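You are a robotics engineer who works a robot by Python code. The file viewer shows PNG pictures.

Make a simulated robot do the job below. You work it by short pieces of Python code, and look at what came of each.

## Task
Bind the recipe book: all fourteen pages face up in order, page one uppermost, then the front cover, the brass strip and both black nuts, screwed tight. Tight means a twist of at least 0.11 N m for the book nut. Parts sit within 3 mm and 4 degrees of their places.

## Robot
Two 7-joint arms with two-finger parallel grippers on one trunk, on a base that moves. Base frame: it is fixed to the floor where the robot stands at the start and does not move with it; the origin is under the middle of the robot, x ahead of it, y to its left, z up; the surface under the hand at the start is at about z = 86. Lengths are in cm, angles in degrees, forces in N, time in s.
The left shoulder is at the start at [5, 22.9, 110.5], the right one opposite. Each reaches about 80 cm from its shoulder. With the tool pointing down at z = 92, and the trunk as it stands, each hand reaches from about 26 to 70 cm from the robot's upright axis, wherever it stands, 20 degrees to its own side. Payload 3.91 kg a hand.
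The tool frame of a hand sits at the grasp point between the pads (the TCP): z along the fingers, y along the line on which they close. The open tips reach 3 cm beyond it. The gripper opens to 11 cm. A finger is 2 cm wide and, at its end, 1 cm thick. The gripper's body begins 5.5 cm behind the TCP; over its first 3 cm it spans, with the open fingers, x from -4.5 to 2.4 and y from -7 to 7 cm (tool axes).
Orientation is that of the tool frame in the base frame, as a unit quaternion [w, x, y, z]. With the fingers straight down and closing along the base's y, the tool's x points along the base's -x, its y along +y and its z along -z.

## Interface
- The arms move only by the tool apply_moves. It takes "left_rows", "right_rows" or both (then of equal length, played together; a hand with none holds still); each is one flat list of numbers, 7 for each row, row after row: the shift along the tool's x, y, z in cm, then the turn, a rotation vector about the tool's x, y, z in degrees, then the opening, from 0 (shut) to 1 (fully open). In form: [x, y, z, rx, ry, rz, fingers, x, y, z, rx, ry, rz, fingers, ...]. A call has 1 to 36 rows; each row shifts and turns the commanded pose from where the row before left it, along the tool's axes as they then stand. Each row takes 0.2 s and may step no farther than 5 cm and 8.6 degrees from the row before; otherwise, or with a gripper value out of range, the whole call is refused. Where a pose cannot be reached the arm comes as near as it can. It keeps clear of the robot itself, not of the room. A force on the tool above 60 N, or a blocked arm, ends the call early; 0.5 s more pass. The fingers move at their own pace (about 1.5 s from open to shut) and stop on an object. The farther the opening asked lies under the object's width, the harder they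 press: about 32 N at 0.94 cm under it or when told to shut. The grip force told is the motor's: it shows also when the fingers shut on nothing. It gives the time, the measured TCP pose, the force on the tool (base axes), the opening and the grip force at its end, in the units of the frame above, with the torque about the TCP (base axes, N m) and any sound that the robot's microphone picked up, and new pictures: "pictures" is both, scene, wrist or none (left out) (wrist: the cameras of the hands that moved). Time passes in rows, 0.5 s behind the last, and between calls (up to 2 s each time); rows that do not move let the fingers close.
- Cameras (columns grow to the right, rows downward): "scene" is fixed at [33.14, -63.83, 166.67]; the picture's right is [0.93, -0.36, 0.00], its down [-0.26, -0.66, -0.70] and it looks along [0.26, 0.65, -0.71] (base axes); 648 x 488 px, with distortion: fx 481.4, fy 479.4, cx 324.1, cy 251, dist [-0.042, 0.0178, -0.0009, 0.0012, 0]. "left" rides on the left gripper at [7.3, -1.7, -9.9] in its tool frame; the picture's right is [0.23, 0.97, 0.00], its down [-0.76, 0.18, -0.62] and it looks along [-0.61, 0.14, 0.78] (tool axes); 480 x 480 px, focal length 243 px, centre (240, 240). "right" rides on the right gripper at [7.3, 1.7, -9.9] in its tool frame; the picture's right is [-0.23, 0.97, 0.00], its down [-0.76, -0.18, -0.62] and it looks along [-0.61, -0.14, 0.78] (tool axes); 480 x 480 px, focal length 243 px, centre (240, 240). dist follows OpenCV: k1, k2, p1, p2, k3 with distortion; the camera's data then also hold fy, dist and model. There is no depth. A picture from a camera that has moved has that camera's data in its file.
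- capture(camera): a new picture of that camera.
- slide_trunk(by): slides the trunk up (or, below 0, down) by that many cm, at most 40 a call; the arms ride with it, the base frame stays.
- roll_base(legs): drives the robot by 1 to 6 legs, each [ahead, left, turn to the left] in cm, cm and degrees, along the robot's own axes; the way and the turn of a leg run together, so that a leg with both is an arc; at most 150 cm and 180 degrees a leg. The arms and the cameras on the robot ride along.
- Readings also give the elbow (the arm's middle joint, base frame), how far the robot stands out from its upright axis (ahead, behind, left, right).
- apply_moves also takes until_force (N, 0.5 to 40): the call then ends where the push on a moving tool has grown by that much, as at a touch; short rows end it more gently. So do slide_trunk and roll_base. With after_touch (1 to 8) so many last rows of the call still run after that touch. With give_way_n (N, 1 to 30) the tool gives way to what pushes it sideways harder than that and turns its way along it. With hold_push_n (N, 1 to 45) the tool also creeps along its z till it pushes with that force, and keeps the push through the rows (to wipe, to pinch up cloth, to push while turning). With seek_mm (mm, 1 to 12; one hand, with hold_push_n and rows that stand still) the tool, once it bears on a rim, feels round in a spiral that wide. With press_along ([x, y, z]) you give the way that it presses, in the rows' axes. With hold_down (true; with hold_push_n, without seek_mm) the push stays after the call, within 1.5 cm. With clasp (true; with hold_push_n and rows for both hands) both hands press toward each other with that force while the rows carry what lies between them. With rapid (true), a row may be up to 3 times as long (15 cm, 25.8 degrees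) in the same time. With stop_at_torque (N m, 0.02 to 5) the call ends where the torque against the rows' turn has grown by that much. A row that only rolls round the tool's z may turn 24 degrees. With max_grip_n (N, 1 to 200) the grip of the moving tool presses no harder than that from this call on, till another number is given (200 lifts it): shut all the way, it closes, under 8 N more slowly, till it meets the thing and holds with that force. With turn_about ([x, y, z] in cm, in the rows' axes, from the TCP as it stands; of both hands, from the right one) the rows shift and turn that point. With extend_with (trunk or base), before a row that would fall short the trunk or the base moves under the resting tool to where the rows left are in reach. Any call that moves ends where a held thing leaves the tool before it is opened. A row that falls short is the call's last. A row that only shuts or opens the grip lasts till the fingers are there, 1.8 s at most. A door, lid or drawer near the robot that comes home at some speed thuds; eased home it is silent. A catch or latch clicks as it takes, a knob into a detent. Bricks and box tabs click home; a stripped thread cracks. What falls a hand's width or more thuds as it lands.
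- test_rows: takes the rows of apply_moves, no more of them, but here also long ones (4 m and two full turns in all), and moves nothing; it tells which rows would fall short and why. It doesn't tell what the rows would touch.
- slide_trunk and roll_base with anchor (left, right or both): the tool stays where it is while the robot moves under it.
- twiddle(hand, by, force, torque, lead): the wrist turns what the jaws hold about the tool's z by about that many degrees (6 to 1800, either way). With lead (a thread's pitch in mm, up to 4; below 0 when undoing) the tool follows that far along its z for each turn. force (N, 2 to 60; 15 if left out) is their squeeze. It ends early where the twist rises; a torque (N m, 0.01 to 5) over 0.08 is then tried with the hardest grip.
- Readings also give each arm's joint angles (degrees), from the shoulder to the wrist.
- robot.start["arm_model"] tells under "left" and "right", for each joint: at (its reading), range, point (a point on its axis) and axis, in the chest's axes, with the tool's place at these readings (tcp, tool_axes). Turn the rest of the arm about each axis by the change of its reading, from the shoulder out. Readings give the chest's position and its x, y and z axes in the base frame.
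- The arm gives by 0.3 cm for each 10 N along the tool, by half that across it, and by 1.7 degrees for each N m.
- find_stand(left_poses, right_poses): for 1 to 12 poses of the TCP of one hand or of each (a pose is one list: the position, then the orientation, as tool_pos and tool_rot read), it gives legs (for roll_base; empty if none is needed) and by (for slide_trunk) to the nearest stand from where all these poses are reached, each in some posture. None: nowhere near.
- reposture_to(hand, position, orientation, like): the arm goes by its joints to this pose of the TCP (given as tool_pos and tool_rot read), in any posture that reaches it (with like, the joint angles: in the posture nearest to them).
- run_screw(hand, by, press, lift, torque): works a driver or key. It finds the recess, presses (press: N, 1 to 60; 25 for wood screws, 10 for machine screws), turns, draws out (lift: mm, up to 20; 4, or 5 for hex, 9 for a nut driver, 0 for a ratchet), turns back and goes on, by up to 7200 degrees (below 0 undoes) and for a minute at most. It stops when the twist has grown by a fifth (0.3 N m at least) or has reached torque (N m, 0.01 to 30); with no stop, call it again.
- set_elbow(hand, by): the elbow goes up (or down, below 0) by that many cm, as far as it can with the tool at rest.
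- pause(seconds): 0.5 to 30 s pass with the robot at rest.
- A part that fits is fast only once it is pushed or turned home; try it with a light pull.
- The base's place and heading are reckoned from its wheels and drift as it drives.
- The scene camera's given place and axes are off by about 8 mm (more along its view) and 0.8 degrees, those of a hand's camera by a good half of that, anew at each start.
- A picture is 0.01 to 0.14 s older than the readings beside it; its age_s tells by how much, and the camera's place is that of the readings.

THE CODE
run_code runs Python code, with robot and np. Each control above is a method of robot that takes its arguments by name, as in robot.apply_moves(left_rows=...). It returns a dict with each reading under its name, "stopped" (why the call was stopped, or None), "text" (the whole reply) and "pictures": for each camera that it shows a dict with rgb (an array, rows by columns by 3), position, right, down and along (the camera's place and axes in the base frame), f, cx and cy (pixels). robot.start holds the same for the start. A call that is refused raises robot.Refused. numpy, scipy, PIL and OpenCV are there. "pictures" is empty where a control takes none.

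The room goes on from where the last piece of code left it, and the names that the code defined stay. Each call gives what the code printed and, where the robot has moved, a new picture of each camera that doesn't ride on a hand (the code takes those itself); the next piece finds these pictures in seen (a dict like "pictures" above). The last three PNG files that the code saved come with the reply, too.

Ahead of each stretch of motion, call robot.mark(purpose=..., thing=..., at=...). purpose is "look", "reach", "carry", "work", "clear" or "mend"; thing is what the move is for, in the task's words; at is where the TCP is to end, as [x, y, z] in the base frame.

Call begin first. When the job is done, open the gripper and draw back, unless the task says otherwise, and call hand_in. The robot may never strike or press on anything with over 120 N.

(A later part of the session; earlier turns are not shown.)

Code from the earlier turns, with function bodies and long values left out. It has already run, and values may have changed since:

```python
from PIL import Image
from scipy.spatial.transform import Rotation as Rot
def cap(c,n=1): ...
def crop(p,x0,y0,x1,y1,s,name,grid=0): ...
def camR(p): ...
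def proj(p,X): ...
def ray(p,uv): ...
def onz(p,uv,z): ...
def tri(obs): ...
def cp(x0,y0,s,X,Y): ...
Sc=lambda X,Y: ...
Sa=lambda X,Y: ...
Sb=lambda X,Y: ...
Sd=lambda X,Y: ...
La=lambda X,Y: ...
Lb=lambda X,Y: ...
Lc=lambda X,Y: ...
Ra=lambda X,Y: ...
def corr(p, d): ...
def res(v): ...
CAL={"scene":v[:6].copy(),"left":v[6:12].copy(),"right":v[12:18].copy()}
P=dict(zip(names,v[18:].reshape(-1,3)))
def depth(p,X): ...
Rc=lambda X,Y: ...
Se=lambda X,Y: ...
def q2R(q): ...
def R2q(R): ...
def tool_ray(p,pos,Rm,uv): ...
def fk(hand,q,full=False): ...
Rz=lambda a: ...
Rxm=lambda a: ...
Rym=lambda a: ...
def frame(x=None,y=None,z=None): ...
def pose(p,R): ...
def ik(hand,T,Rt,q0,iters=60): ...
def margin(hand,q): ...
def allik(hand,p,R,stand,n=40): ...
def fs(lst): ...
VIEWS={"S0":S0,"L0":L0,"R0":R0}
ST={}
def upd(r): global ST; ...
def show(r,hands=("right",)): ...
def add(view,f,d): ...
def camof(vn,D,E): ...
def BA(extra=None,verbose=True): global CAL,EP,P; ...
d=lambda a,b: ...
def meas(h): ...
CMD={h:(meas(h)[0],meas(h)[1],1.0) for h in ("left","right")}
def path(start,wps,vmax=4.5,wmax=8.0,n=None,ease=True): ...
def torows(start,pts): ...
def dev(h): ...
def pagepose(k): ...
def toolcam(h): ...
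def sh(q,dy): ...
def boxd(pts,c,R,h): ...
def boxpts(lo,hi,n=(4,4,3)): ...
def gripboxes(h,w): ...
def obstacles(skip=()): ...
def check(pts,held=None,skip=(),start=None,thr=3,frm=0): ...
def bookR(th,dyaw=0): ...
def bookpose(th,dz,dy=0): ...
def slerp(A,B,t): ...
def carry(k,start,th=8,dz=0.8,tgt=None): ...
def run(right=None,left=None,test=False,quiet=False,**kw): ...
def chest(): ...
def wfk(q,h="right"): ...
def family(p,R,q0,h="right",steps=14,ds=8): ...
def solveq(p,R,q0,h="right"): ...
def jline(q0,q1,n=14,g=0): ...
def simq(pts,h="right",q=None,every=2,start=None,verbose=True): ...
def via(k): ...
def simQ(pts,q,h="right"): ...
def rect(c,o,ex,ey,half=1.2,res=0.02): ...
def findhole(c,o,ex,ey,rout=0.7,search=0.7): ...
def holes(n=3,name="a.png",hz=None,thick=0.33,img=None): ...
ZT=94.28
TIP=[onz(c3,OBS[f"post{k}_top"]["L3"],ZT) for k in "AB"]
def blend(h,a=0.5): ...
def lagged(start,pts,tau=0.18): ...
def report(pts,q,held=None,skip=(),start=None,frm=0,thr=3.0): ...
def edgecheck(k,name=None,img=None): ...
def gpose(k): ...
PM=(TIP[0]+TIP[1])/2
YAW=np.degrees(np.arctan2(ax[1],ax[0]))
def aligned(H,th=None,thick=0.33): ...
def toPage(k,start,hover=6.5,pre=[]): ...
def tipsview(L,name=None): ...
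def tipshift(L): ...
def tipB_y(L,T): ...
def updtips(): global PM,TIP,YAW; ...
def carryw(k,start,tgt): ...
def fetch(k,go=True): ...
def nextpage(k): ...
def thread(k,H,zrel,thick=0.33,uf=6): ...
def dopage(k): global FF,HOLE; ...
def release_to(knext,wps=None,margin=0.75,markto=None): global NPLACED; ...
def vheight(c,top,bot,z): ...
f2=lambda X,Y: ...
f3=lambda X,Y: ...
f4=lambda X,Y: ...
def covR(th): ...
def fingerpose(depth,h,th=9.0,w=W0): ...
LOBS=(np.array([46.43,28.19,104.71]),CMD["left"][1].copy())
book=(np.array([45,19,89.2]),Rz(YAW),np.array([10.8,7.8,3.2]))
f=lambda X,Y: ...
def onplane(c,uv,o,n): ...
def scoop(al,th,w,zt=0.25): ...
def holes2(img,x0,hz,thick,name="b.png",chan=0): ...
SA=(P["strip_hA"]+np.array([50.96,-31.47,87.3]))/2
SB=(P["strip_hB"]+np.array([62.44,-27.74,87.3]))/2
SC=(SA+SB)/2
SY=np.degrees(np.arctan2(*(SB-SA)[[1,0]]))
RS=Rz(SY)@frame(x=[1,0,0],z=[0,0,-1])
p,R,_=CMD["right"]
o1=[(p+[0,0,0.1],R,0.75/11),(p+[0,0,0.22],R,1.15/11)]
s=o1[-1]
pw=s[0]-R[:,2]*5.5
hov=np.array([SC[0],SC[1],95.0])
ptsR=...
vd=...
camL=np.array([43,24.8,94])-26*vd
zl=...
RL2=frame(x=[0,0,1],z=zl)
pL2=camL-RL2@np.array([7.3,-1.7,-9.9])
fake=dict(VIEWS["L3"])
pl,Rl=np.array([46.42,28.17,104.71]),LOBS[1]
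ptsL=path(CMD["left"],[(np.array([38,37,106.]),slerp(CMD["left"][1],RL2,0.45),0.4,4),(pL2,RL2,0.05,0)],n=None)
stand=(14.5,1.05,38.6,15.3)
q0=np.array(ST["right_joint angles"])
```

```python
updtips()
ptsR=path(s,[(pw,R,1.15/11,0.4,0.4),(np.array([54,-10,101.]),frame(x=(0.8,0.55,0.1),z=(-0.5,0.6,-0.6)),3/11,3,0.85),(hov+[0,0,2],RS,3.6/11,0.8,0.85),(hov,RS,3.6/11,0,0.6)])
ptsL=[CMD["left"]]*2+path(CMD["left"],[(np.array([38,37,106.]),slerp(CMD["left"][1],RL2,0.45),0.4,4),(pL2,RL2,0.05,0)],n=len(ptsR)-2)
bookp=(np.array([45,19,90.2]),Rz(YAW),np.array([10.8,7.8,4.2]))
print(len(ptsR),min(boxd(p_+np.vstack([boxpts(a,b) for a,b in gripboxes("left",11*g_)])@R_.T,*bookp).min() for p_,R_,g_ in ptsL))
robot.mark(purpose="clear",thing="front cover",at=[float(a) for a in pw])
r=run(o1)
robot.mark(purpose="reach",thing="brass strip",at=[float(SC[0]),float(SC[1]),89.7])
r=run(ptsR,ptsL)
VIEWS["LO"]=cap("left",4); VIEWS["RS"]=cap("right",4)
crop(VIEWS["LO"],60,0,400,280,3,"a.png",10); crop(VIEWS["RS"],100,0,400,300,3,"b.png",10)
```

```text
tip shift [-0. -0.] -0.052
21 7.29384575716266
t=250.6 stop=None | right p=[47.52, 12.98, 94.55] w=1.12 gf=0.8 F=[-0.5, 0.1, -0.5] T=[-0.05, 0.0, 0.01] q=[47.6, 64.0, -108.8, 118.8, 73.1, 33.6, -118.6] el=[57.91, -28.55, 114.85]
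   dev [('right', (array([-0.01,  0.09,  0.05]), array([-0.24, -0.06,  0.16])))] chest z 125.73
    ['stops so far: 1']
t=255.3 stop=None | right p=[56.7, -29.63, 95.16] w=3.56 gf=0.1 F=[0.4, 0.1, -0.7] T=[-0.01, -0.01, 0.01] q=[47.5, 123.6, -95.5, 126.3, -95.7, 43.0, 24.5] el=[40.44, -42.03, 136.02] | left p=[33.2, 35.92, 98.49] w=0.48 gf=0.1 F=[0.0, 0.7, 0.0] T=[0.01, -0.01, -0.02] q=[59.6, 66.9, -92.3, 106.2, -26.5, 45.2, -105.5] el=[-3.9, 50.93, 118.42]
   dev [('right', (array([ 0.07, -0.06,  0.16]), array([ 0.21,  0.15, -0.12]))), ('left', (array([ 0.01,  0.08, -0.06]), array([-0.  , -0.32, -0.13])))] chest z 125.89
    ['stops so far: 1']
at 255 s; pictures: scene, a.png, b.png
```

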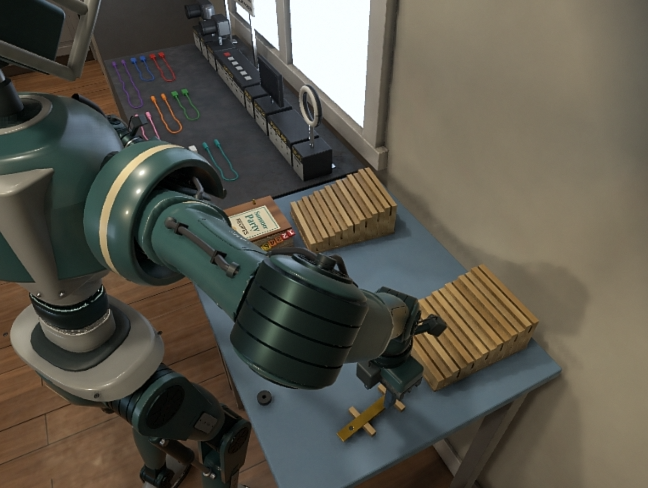

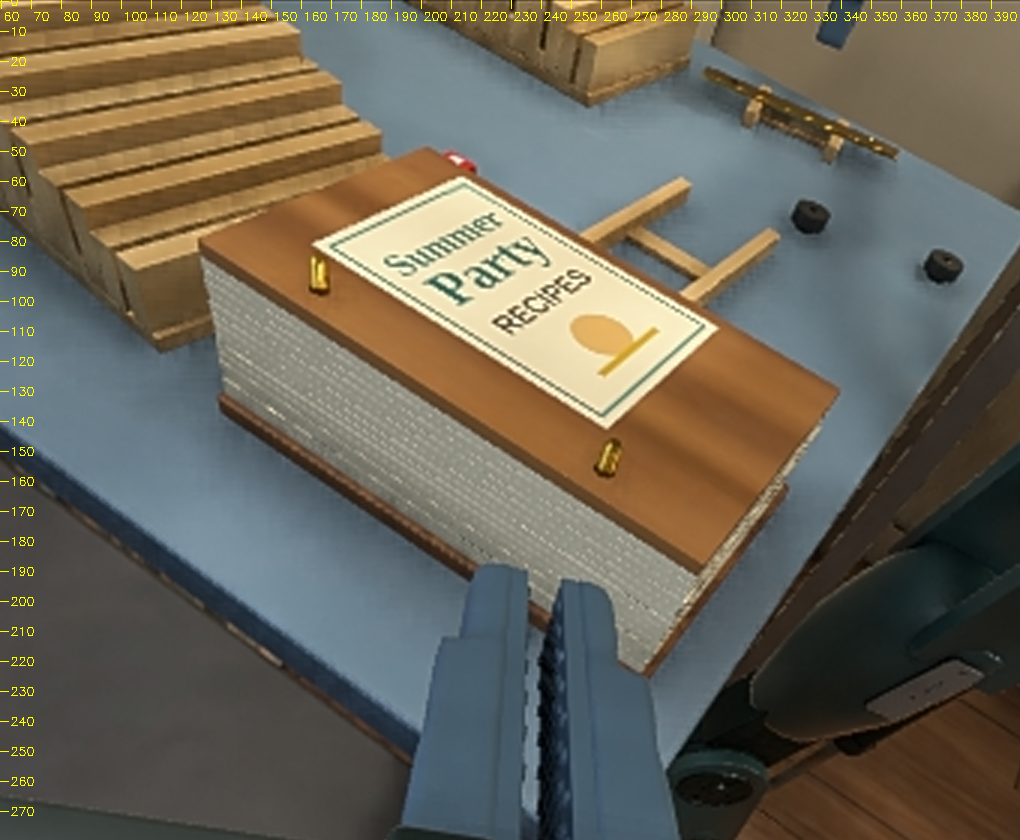

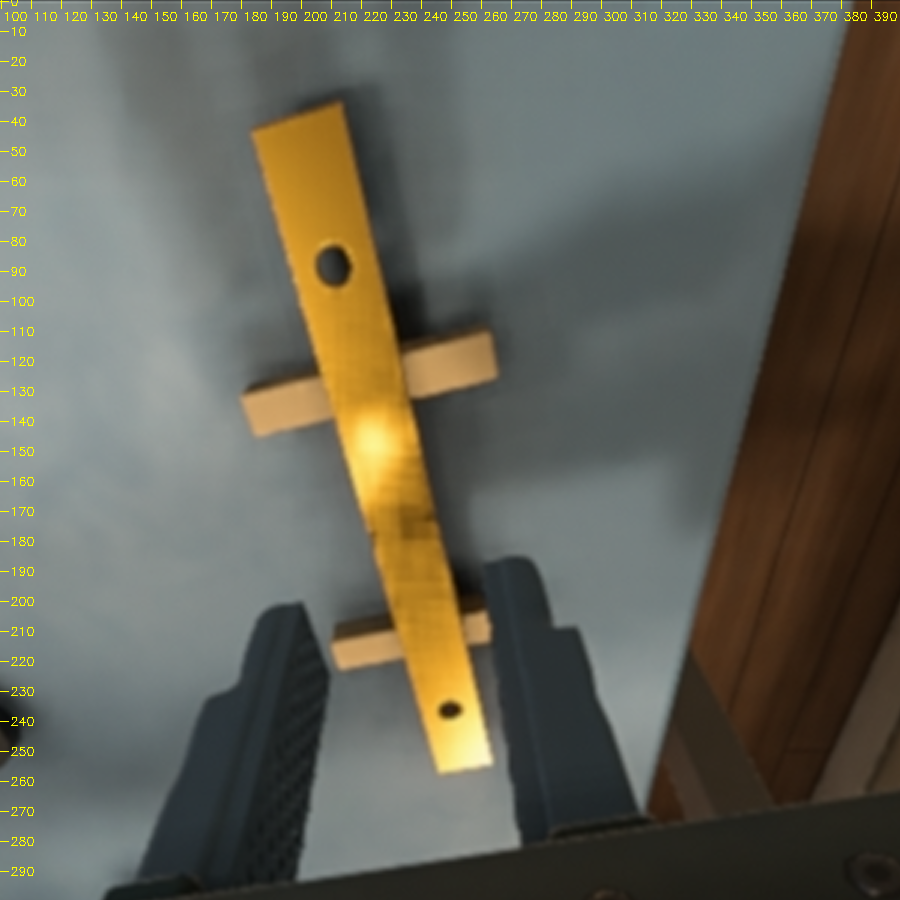

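```python
cR=corr(VIEWS["RS"],CAL["right"]); cR["chan"]=0; f=lambda X,Y:cp(100,0,3,X,Y)
ex,ey=RS[:,0],RS[:,1]
for z in (87.2,87.3,87.4,87.5):
    hB,rb,_,_=findhole(cR,onz(cR,f(333,265),z),ex,ey,rout=0.62,search=0.15); hA,ra,_,_=findhole(cR,onz(cR,f(450,710),z),ex,ey,rout=0.62,search=0.15)
    cs=[onz(cR,f(*a),z) for a in [(251,132),(343,102),(440,773),(493,764)]]
    print(z,hA,hB,np.linalg.norm(hA-hB).round(3),round(2*ra,2),round(2*rb,2),"w",np.linalg.norm(cs[0]-cs[1]).round(2),"len",np.linalg.norm(cs[0]-cs[2]).round(2),"ends",((cs[0]-hB)@ex).round(2),((cs[2]-hA)@ex).round(2),"yaw",np.degrees(np.arctan2(*(hB-hA)[[1,0]])).round(2))
cL=corr(VIEWS["LO"],CAL["left"]); print(proj(cL,TIP),proj(cL,[T-[0,0,1.35] for T in TIP]))
a=crop(VIEWS["LO"],250,135,280,170,16,None,5); b=crop(VIEWS["LO"],150,72,180,107,16,None,5); c_=crop(VIEWS["LO"],290,15,390,100,9.6,None,10)
Image.fromarray(np.vstack([np.hstack([a,b]),c_[:,:960]])).save("a.png")
```

```text
87.2 [ 50.85 -31.36  87.2 ] [ 62.38 -27.6   87.2 ] 12.127 0.67 0.73 w 1.86 len 17.14 ends 2.48 -2.53 yaw 18.05
87.3 [ 50.93 -31.35  87.3 ] [ 62.39 -27.61  87.3 ] 12.06 0.66 0.73 w 1.85 len 17.05 ends 2.47 -2.52 yaw 18.05
87.4 [ 51.   -31.34  87.4 ] [ 62.41 -27.62  87.4 ] 11.993 0.66 0.73 w 1.84 len 16.95 ends 2.45 -2.51 yaw 18.05
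87.5 [ 51.08 -31.33  87.5 ] [ 62.42 -27.63  87.5 ] 11.925 0.66 0.72 w 1.83 len 16.86 ends 2.44 -2.49 yaw 18.05
[[264.78 150.31]
 [166.35  87.85]] [[260.8  161.25]
 [167.02 100.9 ]]
at 255 s; pictures: a.png
```

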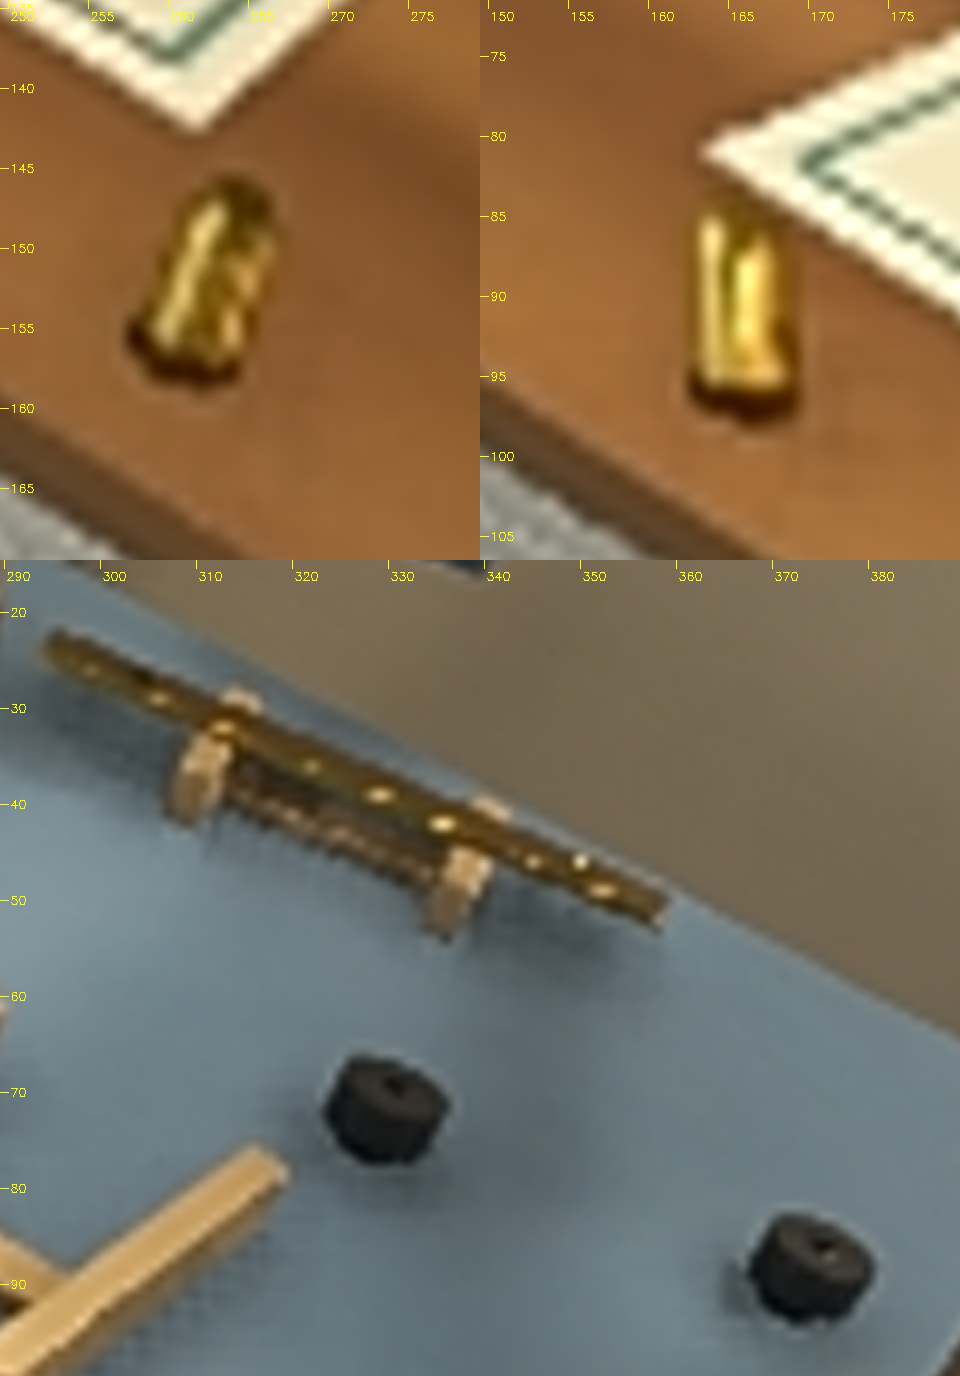

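```python
SC=np.array([56.70,-29.48,87.38]); RS=Rz(18.05)@frame(x=[1,0,0],z=[0,0,-1])
blend("right",0.6)
pg=np.array([SC[0],SC[1],89.86])
pts=path(CMD["right"],[(pg,RS,3.0/11,0,0.45)]); pts+=[pts[-1],(pg,RS,0.0)]
r=run(pts)
VIEWS["RG"]=cap("right",4); crop(VIEWS["RG"],120,0,360,280,3.5,"b.png",10)
cR=corr(VIEWS["RG"],CAL["right"]); cR["chan"]=0; p,R=meas("right")
hB,rb,e,m=findhole(cR,SC+6*RS[:,0],R[:,0],R[:,1],rout=0.62,search=0.4); print("hole B",hB,R.T@(hB-p),2*rb,e,m)
RP=Rz(YAW)@frame(x=[1,0,0],z=[0,0,-1]); pp_=np.array([PM[0],PM[1],ZT+0.9+2.88])
pts=path(CMD["right"],[(pg+[0,0,2],RS,0,0.3,0.5),(np.array([57,-20,99.]),RS,0,1.5),(np.array([53,8,101.]),slerp(RS,RP,0.7),0,2.5),(pp_+[0,0,2],RP,0,0.8),(pp_,RP,0,0,0.4)])
SP=boxpts((-8.5,-0.9,2.4),(8.5,0.9,2.9),(7,2,2))
report(pts,ST["right_joint angles"],SP,frm=2,thr=5); simq(pts,every=2); print(min(boxd(p_+SP@R_.T,*bookp).min() for p_,R_,g_ in lagged(CMD["right"],pts)[:-5])); run(pts,test=True)
```

```text
t=257.1 stop=None | right p=[56.61, -29.32, 89.85] w=1.72 gf=31.9 F=[1.3, -0.4, -1.2] T=[-0.01, 0.02, 0.01] q=[46.1, 114.8, -102.0, 121.5, -105.0, 36.5, 32.7] el=[44.17, -41.49, 133.63]
   dev [('right', (array([-0.09,  0.16, -0.01]), array([0.  , 0.  , 0.01])))] chest z 125.88
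    ['stops so far: 1']
hole B [ 62.32 -27.72  87.38] [5.93 0.25 2.47] 0.771833476267276 0.004584245024260352 36
17 {('grip', 'table'): (5.0, 2)}
    [  46.   15. -102.  103. -114.   36.   31.] [  65.  119.  -69.  141. -101.  102.  116.] [ 2. 11.  6.  6.  2.  7. 11.] J6min 36.0 0.01
   0 [  46.  116. -101.  122. -104.   37.   31.] 0.0 [ 44. -42. 134.]
   2 [  48.  119.  -91.  131. -102.   48.   37.] 0.0 [ 43. -42. 135.]
   4 [  51.  112.  -79.  139. -101.   62.   53.] 0.0 [ 46. -41. 132.]
   6 [  53.   93.  -72.  141. -104.   77.   74.] 0.0 [ 53. -38. 126.]
   8 [  56.   71.  -69.  137. -105.   90.   91.] 0.0 [ 59. -30. 120.]
   10 [  60.   50.  -70.  129. -107.   98.  103.] 0.0 [ 62. -20. 116.]
   12 [  63.   32.  -73.  118. -109.  102.  111.] 0.0 [ 61. -10. 114.]
   14 [  65.   17.  -76.  106. -112.  102.  116.] 0.0 [ 59.  -2. 113.]
   16 [  63.   15.  -77.  103. -114.  100.  115.] 0.0 [ 58.  -2. 113.]
   max step 11 min margin [105.  28.  46.   3.  50.  13.  56.] min|J6| 37
3.1413699433299227
17 rows: every row is in reach
at 257 s; pictures: scene, b.png
```

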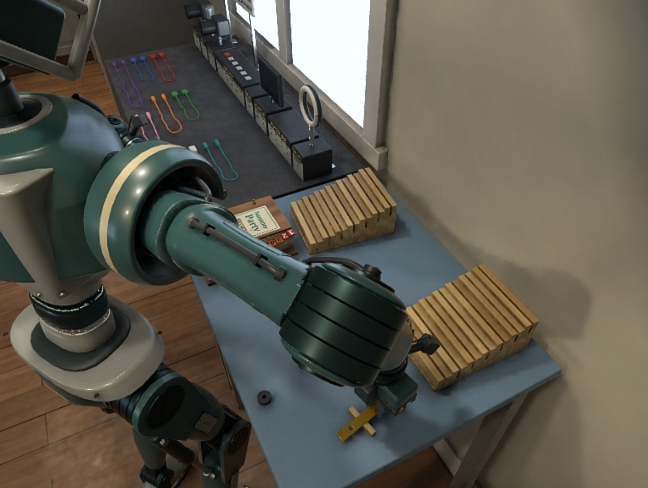

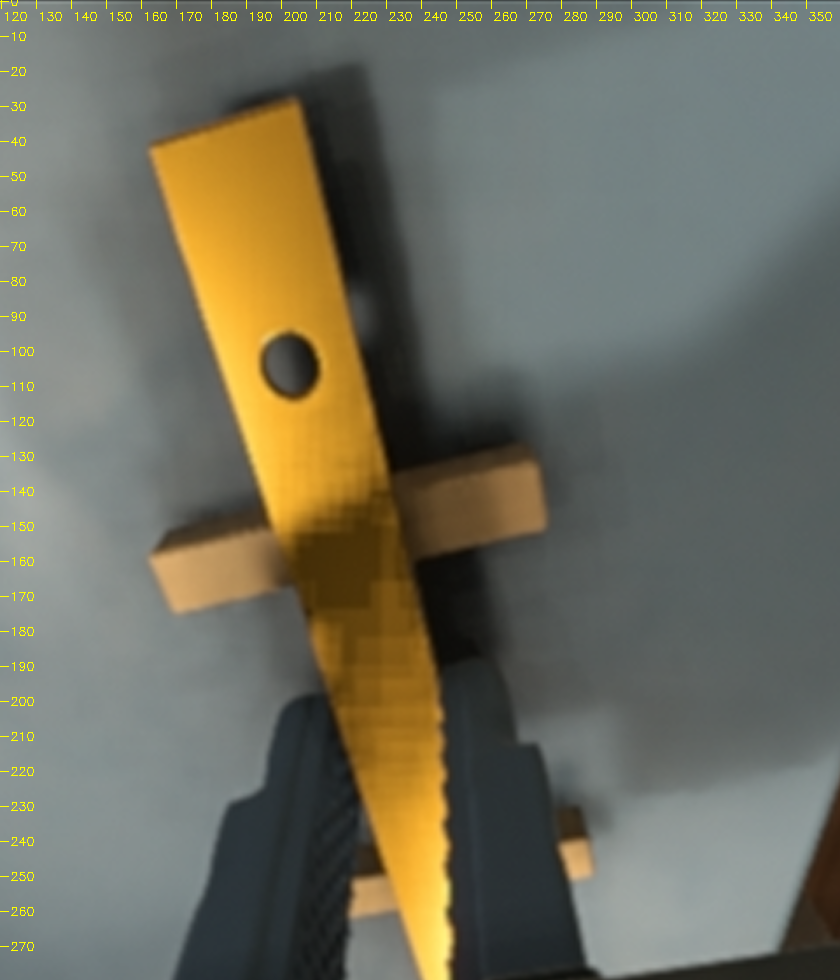

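```python
pts=path(CMD["right"],[(pg+[0,0,2],RS,0,0.3,0.5),(np.array([60,-20,98.]),RS,0,1.5),(np.array([57,7,101.]),slerp(RS,RP,0.7),0,2.5),(pp_+[0,0,2],RP,0,0.8),(pp_,RP,0,0,0.4)])
report(pts,ST["right_joint angles"],SP,frm=2,thr=5); print(min(boxd(p_+SP@R_.T,*bookp).min() for p_,R_,g_ in lagged(CMD["right"],pts)[:-5]))
robot.mark(purpose="carry",thing="brass strip",at=[float(a) for a in pp_])
r=run(pts)
VIEWS["LS"]=cap("left",4); VIEWS["RS2"]=cap("right",4)
crop(VIEWS["LS"],120,40,320,200,5,"a.png",10); crop(VIEWS["RS2"],120,0,360,280,3.5,"b.png",10)
```

```text
18 {('grip', 'table'): (4.5, 2), ('held', 'table'): (4.6, 2)}
    [  46.   15. -102.  103. -114.   36.   31.] [ 65. 118. -69. 134. -99. 102. 116.] [ 2. 10.  7.  5.  2.  8.  9.] J6min 36.0 0.0
3.074485864319132
t=261.1 stop=None | right p=[44.36, 25.02, 97.99] w=1.72 gf=32.2 F=[0.4, -0.6, -0.6] T=[0.0, 0.03, 0.03] q=[65.2, 15.3, -78.9, 102.3, -112.7, 98.9, 115.4] el=[58.36, -1.59, 113.15]
   dev [('right', (array([-0.06,  0.13, -0.07]), array([-0.22, -0.24,  0.35])))] chest z 125.52
    ['stops so far: 1']
at 261 s; pictures: scene, a.png, b.png
```

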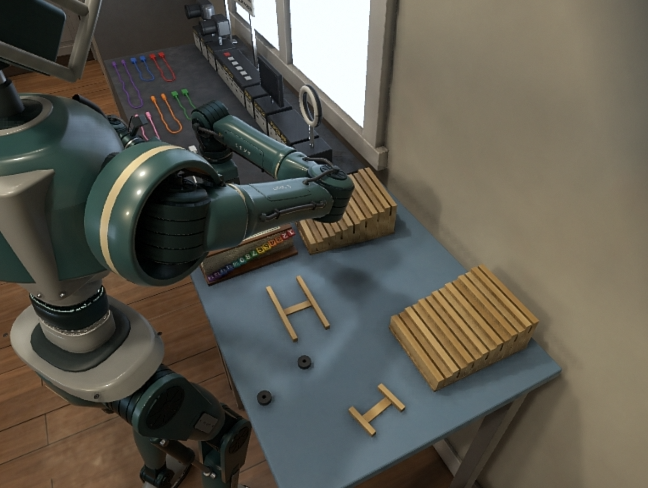

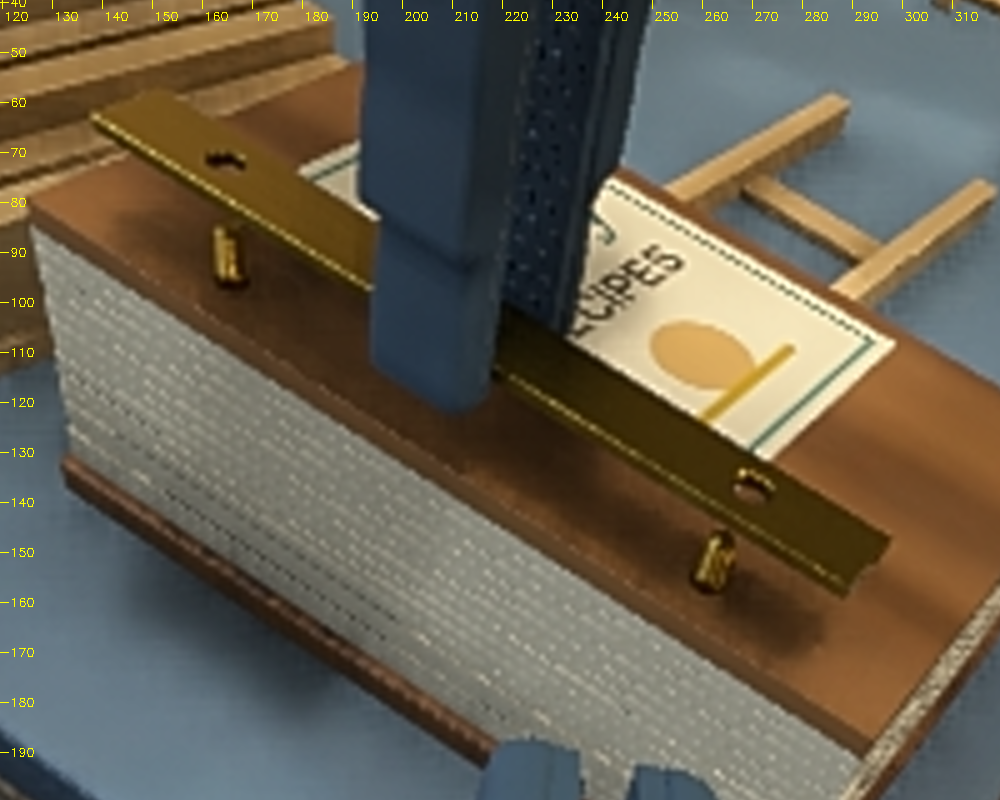

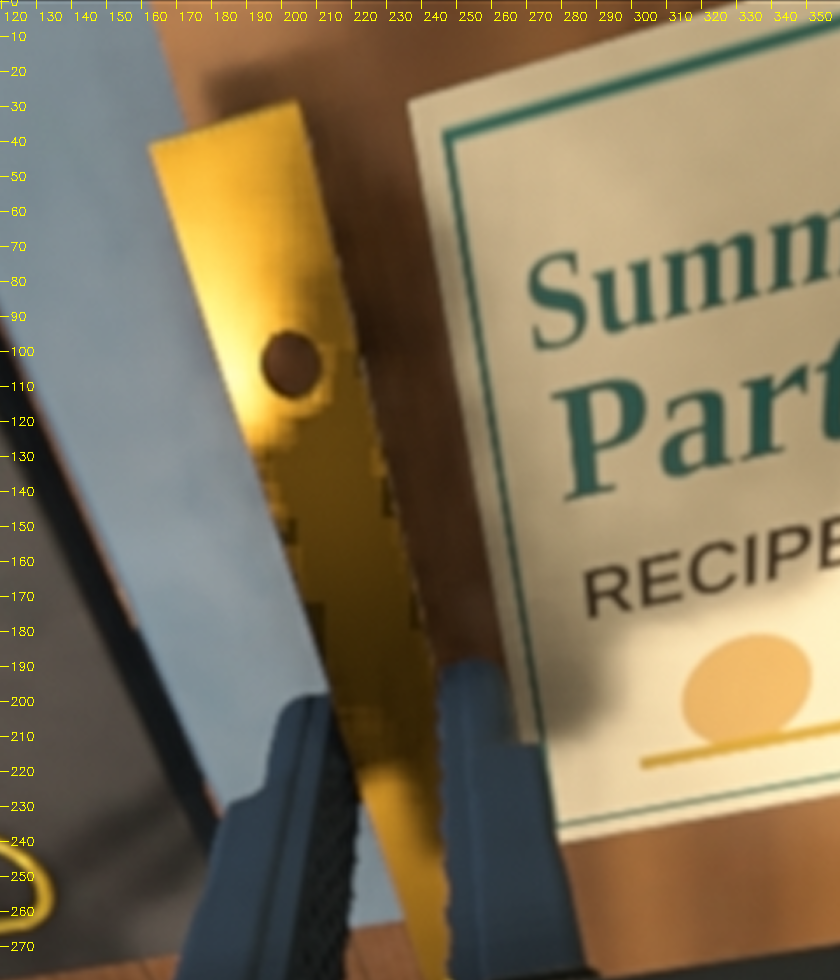

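```python
a=crop(VIEWS["LS"],250,125,285,165,14,None,5); b=crop(VIEWS["LS"],148,62,183,102,14,None,5)
Image.fromarray(np.hstack([a,b])).save("a.png")
cR=corr(VIEWS["RS2"],CAL["right"]); p,R=meas("right"); f=lambda X,Y:cp(120,0,3.5,X,Y)
hB=onz(cR,f(291,364),p[2]-2.48); print("hole B (right cam)",hB,R.T@(hB-p))
for z in (92.8,92.95,93.1):
    lf=onz(cR,f(408,101),z); ln=onz(cR,f(559,843),z); u=(lf-ln)/np.linalg.norm(lf-ln); v=np.cross([0,0,1],u)
    u0=P["lab_farL"]-P["lab_nearL"]; L0_=np.linalg.norm(u0); u0/=L0_; v0=np.cross([0,0,1],u0)
    out=[lf+u*((P[k]-P["lab_farL"])@u0)+v*((P[k]-P["lab_farL"])@v0) for k in ("cov_holeA","cov_holeB")]
    print(z,"label len",np.linalg.norm(lf-ln).round(2),L0_.round(2),"yaw",np.degrees(np.arctan2(u[1],u[0])).round(2),"cover holes",out)
e1,e2=onz(cR,f(149,147),p[2]-2.48),onz(cR,f(420,975),p[2]-2.48); print("strip edge yaw",np.degrees(np.arctan2(*(e1-e2)[[1,0]])),"tool yaw",np.degrees(np.arctan2(R[1,0],R[0,0])),YAW,np.degrees(np.arctan2(*(TIP[1]-TIP[0])[[1,0]])))
cL=corr(VIEWS["LS"],CAL["left"]); g=lambda X,Y:cp(120,40,5,X,Y)
print("left holes",onz(cL,g(754,485),p[2]-2.48),onz(cL,g(224,160),p[2]-2.48))
print("left tips",onz(cL,(264.4,147.3),ZT),onz(cL,(165.3,85.2),ZT))
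```

```text
hole B (right cam) [50.3  25.47 95.51] [5.95 0.17 2.5 ]
92.8 label len 13.39 13.13 yaw 7.74 cover holes [array([38.65, 23.46, 92.8 ]), array([50.56, 25.07, 92.8 ])]
92.95 label len 13.26 13.13 yaw 7.74 cover holes [array([38.64, 23.46, 92.95]), array([50.55, 25.07, 92.95])]
93.1 label len 13.13 13.13 yaw 7.74 cover holes [array([38.63, 23.46, 93.1 ]), array([50.54, 25.07, 93.1 ])]
strip edge yaw 5.853928151670317 tool yaw 6.074193320728719 5.72787359773209 5.581967962729282
left holes [38.53 23.86 95.51] [50.84 25.18 95.51]
left tips [38.67 24.   94.28] [50.76 25.23 94.28]
at 261 s; pictures: a.png
```

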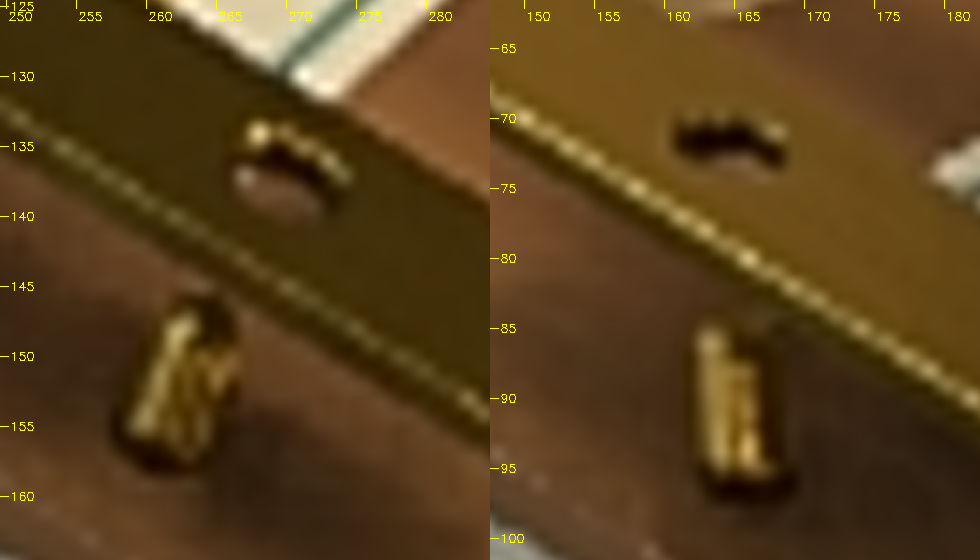

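```python
for z in (92.8,92.95,93.1):
    lf=onz(cR,f(408,101),z); l2=onz(cR,f(511,738),z); u=(lf-l2)/np.linalg.norm(lf-l2); v=np.cross([0,0,1],u); ln=onz(cR,f(600,837),z)
    out=[lf+u*((P[k]-P["lab_farL"])@u0)+v*((P[k]-P["lab_farL"])@v0) for k in ("cov_holeA","cov_holeB")]
    sp=onz(cR,f(160,5),z); 
    print(z,"label len",((lf-ln)@u).round(2),L0_.round(2),"yaw",np.degrees(np.arctan2(u[1],u[0])).round(2),"cover holes",out,"spine edge",sp, "->hole line y at B",(sp-1.2*v+u*((out[1]-sp)@u)))
print((P["cov_farL"]-P["cov_holeB"])@v0,(P["cov_nearL"]-P["cov_holeA"])@v0)
for dz in (-0.1,0,0.1):
    hl=[onz(cL,(270.3,136.7),p[2]-2.48+dz),onz(cL,(164.5,72.7),p[2]-2.48+dz)]; tl=[onz(cL,(264.0,147.3),ZT),onz(cL,(165.0,85.3),ZT)]
    print(dz,"tip-hole",tl[0]-hl[0],tl[1]-hl[1],np.linalg.norm(hl[0]-hl[1]).round(2),np.linalg.norm(tl[0]-tl[1]).round(2))
print("kinematic holes",p+R@np.array([-6.05,0,2.5]),p+R@np.array([5.95,0,2.5]),"tips",TIP)
```

```text
92.8 label len 13.38 13.13 yaw 4.73 cover holes [array([38.66, 24.21, 92.8 ]), array([50.64, 25.19, 92.8 ])] spine edge [54.19 26.7  92.8 ] ->hole line y at B [50.64 25.2  92.8 ]
92.95 label len 13.25 13.13 yaw 4.73 cover holes [array([38.65, 24.21, 92.95]), array([50.63, 25.19, 92.95])] spine edge [54.17 26.67 92.95] ->hole line y at B [50.63 25.17 92.95]
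93.1 label len 13.12 13.13 yaw 4.73 cover holes [array([38.64, 24.21, 93.1 ]), array([50.62, 25.19, 93.1 ])] spine edge [54.15 26.64 93.1 ] ->hole line y at B [50.62 25.14 93.1 ]
1.1715908725249613 1.210929509549653
-0.1 tip-hole [ 0.11  0.28 -1.13] [-0.08  0.09 -1.13] 12.34 12.13
0 tip-hole [ 0.17  0.14 -1.23] [ 0.07 -0.03 -1.23] 12.25 12.13
0.1 tip-hole [ 0.23  0.01 -1.33] [ 0.22 -0.16 -1.33] 12.16 12.13
kinematic holes [38.35 24.37 95.47] [50.29 25.64 95.51] tips [array([38.42, 24.31, 94.28]), array([50.41, 25.48, 94.28])]
at 261 s; pictures: none, as the robot has not moved
```

```python
pc,Rc0,_=CMD["right"]; R1=Rz(-0.7)@Rc0; p1=pc+[0.2,-0.11,-0.52]
r=run([(pc+[0.15,-0.08,-0.2],slerp(Rc0,R1,.75),0),(p1,R1,0),(p1,R1,0)])
def stripviews():
    global Ls,Rs
    Ls=cap("left",4); Rs=cap("right",4)
    a=crop(Ls,250,125,285,165,14,None,5); b=crop(Ls,148,62,183,102,14,None,5); c_=crop(Rs,185,84,220,124,14,None,5)
    Image.fromarray(np.hstack([a,b,c_])).save("a.png")
stripviews()
```

```text
t=261.8 stop=None | right p=[44.51, 24.89, 97.33] w=1.72 gf=32.1 F=[-0.5, 0.6, -1.0] T=[0.03, -0.04, -0.03] q=[64.5, 15.7, -79.2, 102.2, -113.5, 98.4, 116.0] el=[58.4, -1.65, 112.76]
   dev [('right', (array([-0.11,  0.11, -0.21]), array([-0.22, -0.24,  0.02])))] chest z 125.52
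    ['stops so far: 1']
at 262 s; pictures: scene, a.png
```

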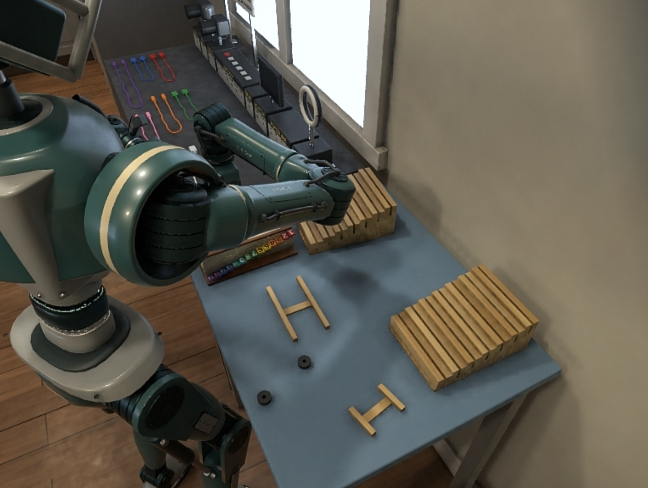

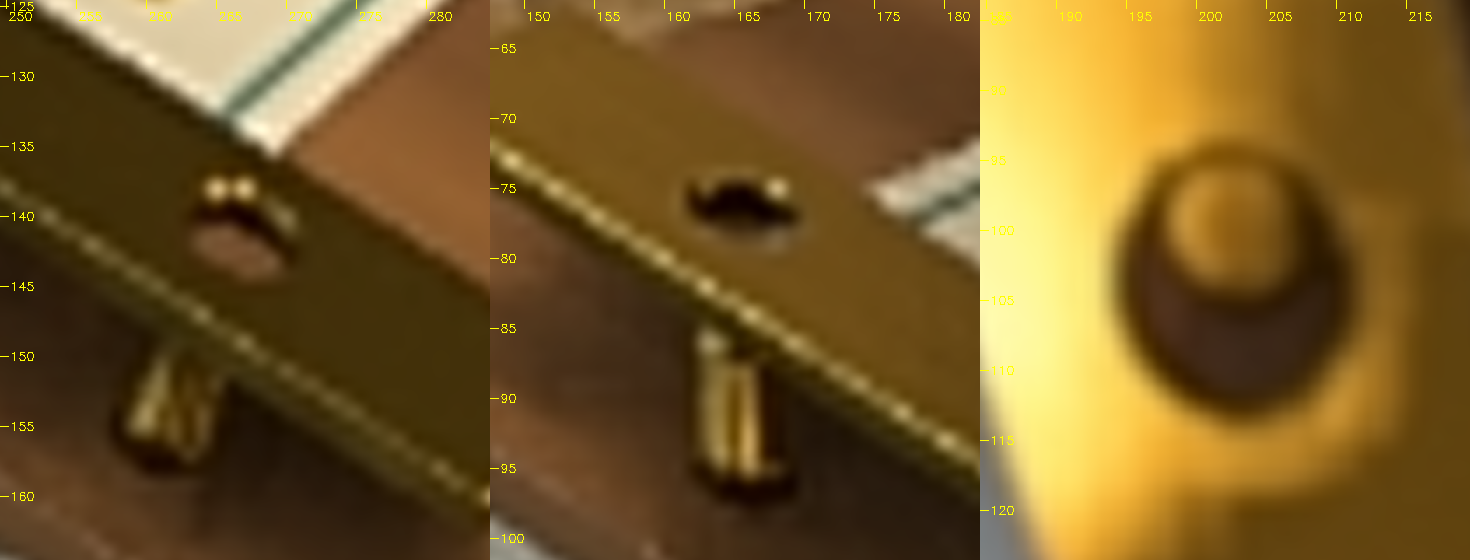

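```python
cR=corr(Rs,CAL["right"]); cL=corr(Ls,CAL["left"]); p,R=meas("right"); zt=p[2]-2.48
dB=onz(cR,(202.4,99.7),ZT)-onz(cR,(202.7,103.8),zt); print("B (right)",dB, onz(cR,(202.4,99.7),ZT))
for dz in (0,0.1,0.2):
    hl=[onz(cL,(266.9,141.4),zt+dz),onz(cL,(165.3,77.0),zt+dz)]; tl=[onz(cL,(263.7,147.3),ZT),onz(cL,(165.0,85.3),ZT)]
    print(dz,"tip-hole",tl[0]-hl[0],tl[1]-hl[1],np.linalg.norm(hl[0]-hl[1]).round(2),np.linalg.norm(tl[0]-tl[1]).round(2))
print(np.degrees(np.arctan2(R[1,0],R[0,0])),R[2,:2])
```

```text
B (right) [ 0.1   0.06 -0.57] [50.47 25.28 94.28]
0 tip-hole [ 0.01  0.22 -0.57] [-0.29  0.34 -0.57] 12.38 12.1
0.1 tip-hole [ 0.06  0.09 -0.67] [-0.14  0.22 -0.67] 12.29 12.1
0.2 tip-hole [ 0.12 -0.04 -0.77] [ 0.    0.09 -0.77] 12.2 12.1
5.0442725158569415 [0. 0.]
at 262 s; pictures: none, as the robot has not moved
```

```python
pc,Rc0,_=CMD["right"]; R1=Rz(0.45)@Rc0; p1=pc+[0.10,0.02,0]
pts=[(p1,R1,0),(p1+[0,0,-0.05],R1,0)]+[(p1+[0,0,-z],R1,0) for z in (0.3,0.6,0.9,1.15,1.35,1.5,1.65)]
r=run(pts,until_force=5)
if r["stopped"]: CMD["right"]=(np.array([p1[0],p1[1],meas("right")[0][2]+0.1]),R1,0.0)
stripviews(); crop(Ls,120,40,320,200,5,"b.png",10);
```

```text
t=264.0 stop=stopped in row 8 (right hand): the force on the tool changed by as much as was asked; the commanded pose now lies on the row's line, as far along as the tool got | right p=[44.5, 24.94, 96.22] w=1.72 gf=32.4 F=[0.4, -0.5, 0.3] T=[0.0, 0.01, 0.0] q=[63.7, 15.8, -80.1, 101.5, -114.5, 97.0, 114.9] el=[58.19, -1.77, 112.23]
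   dev [('right', (array([0., 0., 0.]), array([0., 0., 0.])))] chest z 125.51
    ['stops so far: 1', "stopped in row 8 (right hand): the force on the tool changed by as much as was asked; the commanded pose now lies on the row's line, as far along as the tool got"]
at 264 s; pictures: scene, a.png, b.png
```

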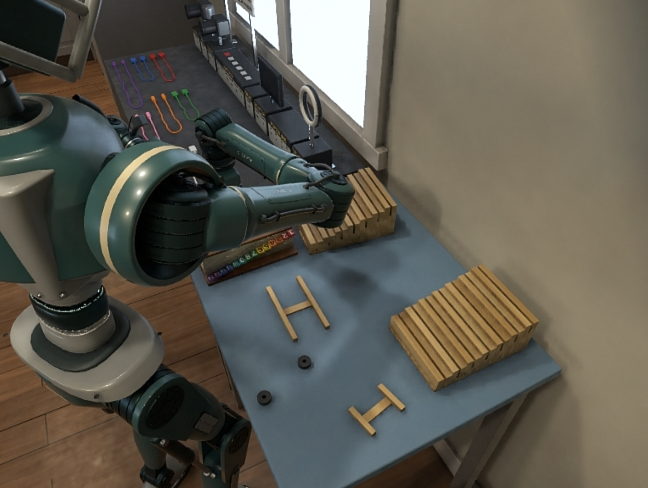

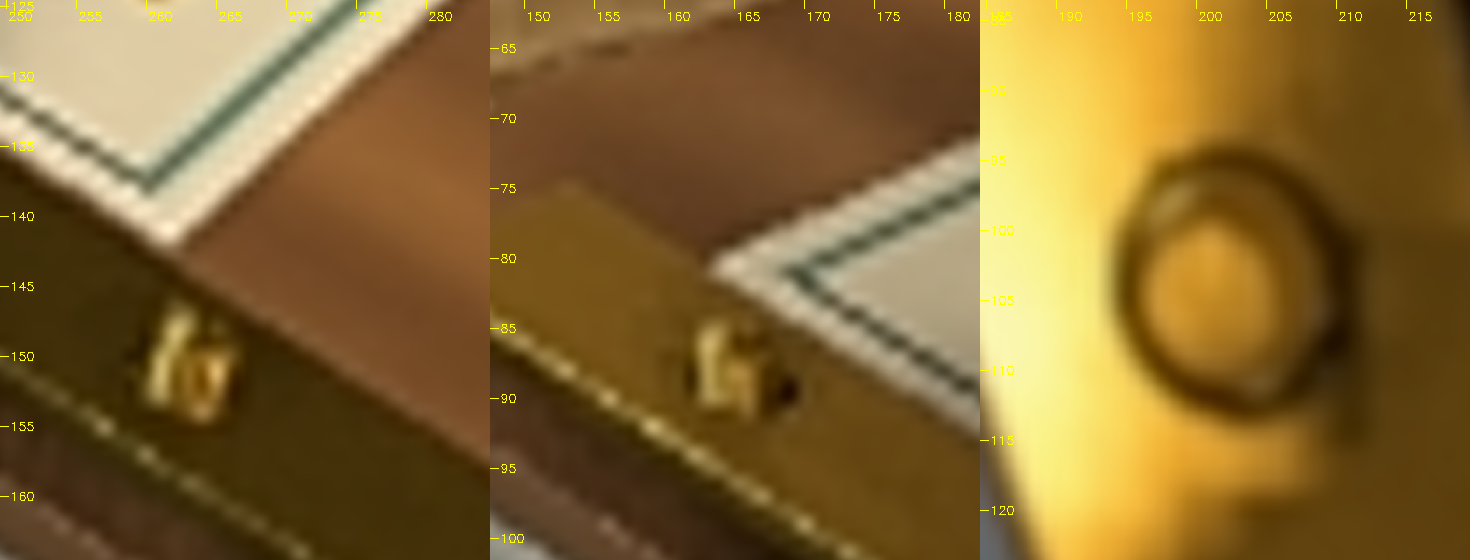

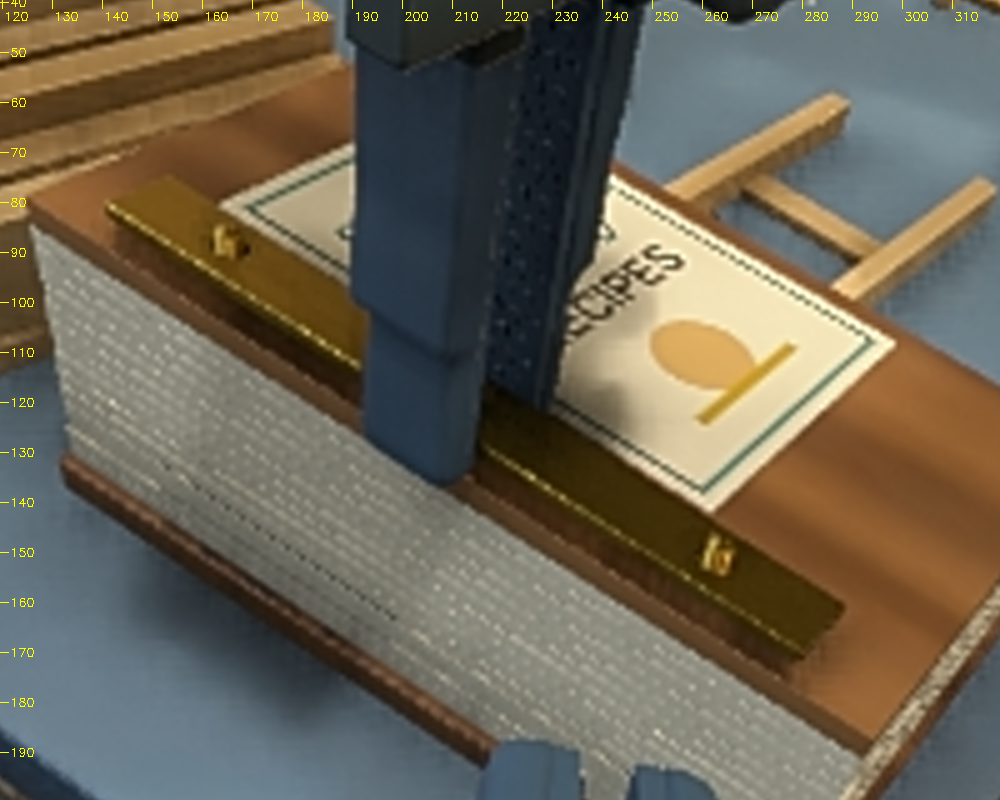

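```python
robot.mark(purpose="clear",thing="brass strip",at=[44.5,24.9,102.0])
p,R,_=CMD["right"]
r=run([(p,R,3.4/11)])
Lprev=Ls; stripviews(); crop(Ls,120,40,320,200,5,"b.png",10); crop(Rs,120,0,360,280,3.5,"c.png",10);
```

```text
t=264.8 stop=None | right p=[44.5, 24.94, 96.21] w=3.41 gf=0.0 F=[-0.2, 0.3, -0.1] T=[-0.01, 0.04, 0.0] q=[63.7, 15.8, -80.1, 101.5, -114.5, 97.0, 114.9] el=[58.19, -1.77, 112.23]
   dev [('right', (array([-0.22,  0.14, -0.11]), array([-0.22, -0.13,  0.02])))] chest z 125.52
    ['stops so far: 1']
at 265 s; pictures: scene, a.png, b.png, c.png
```

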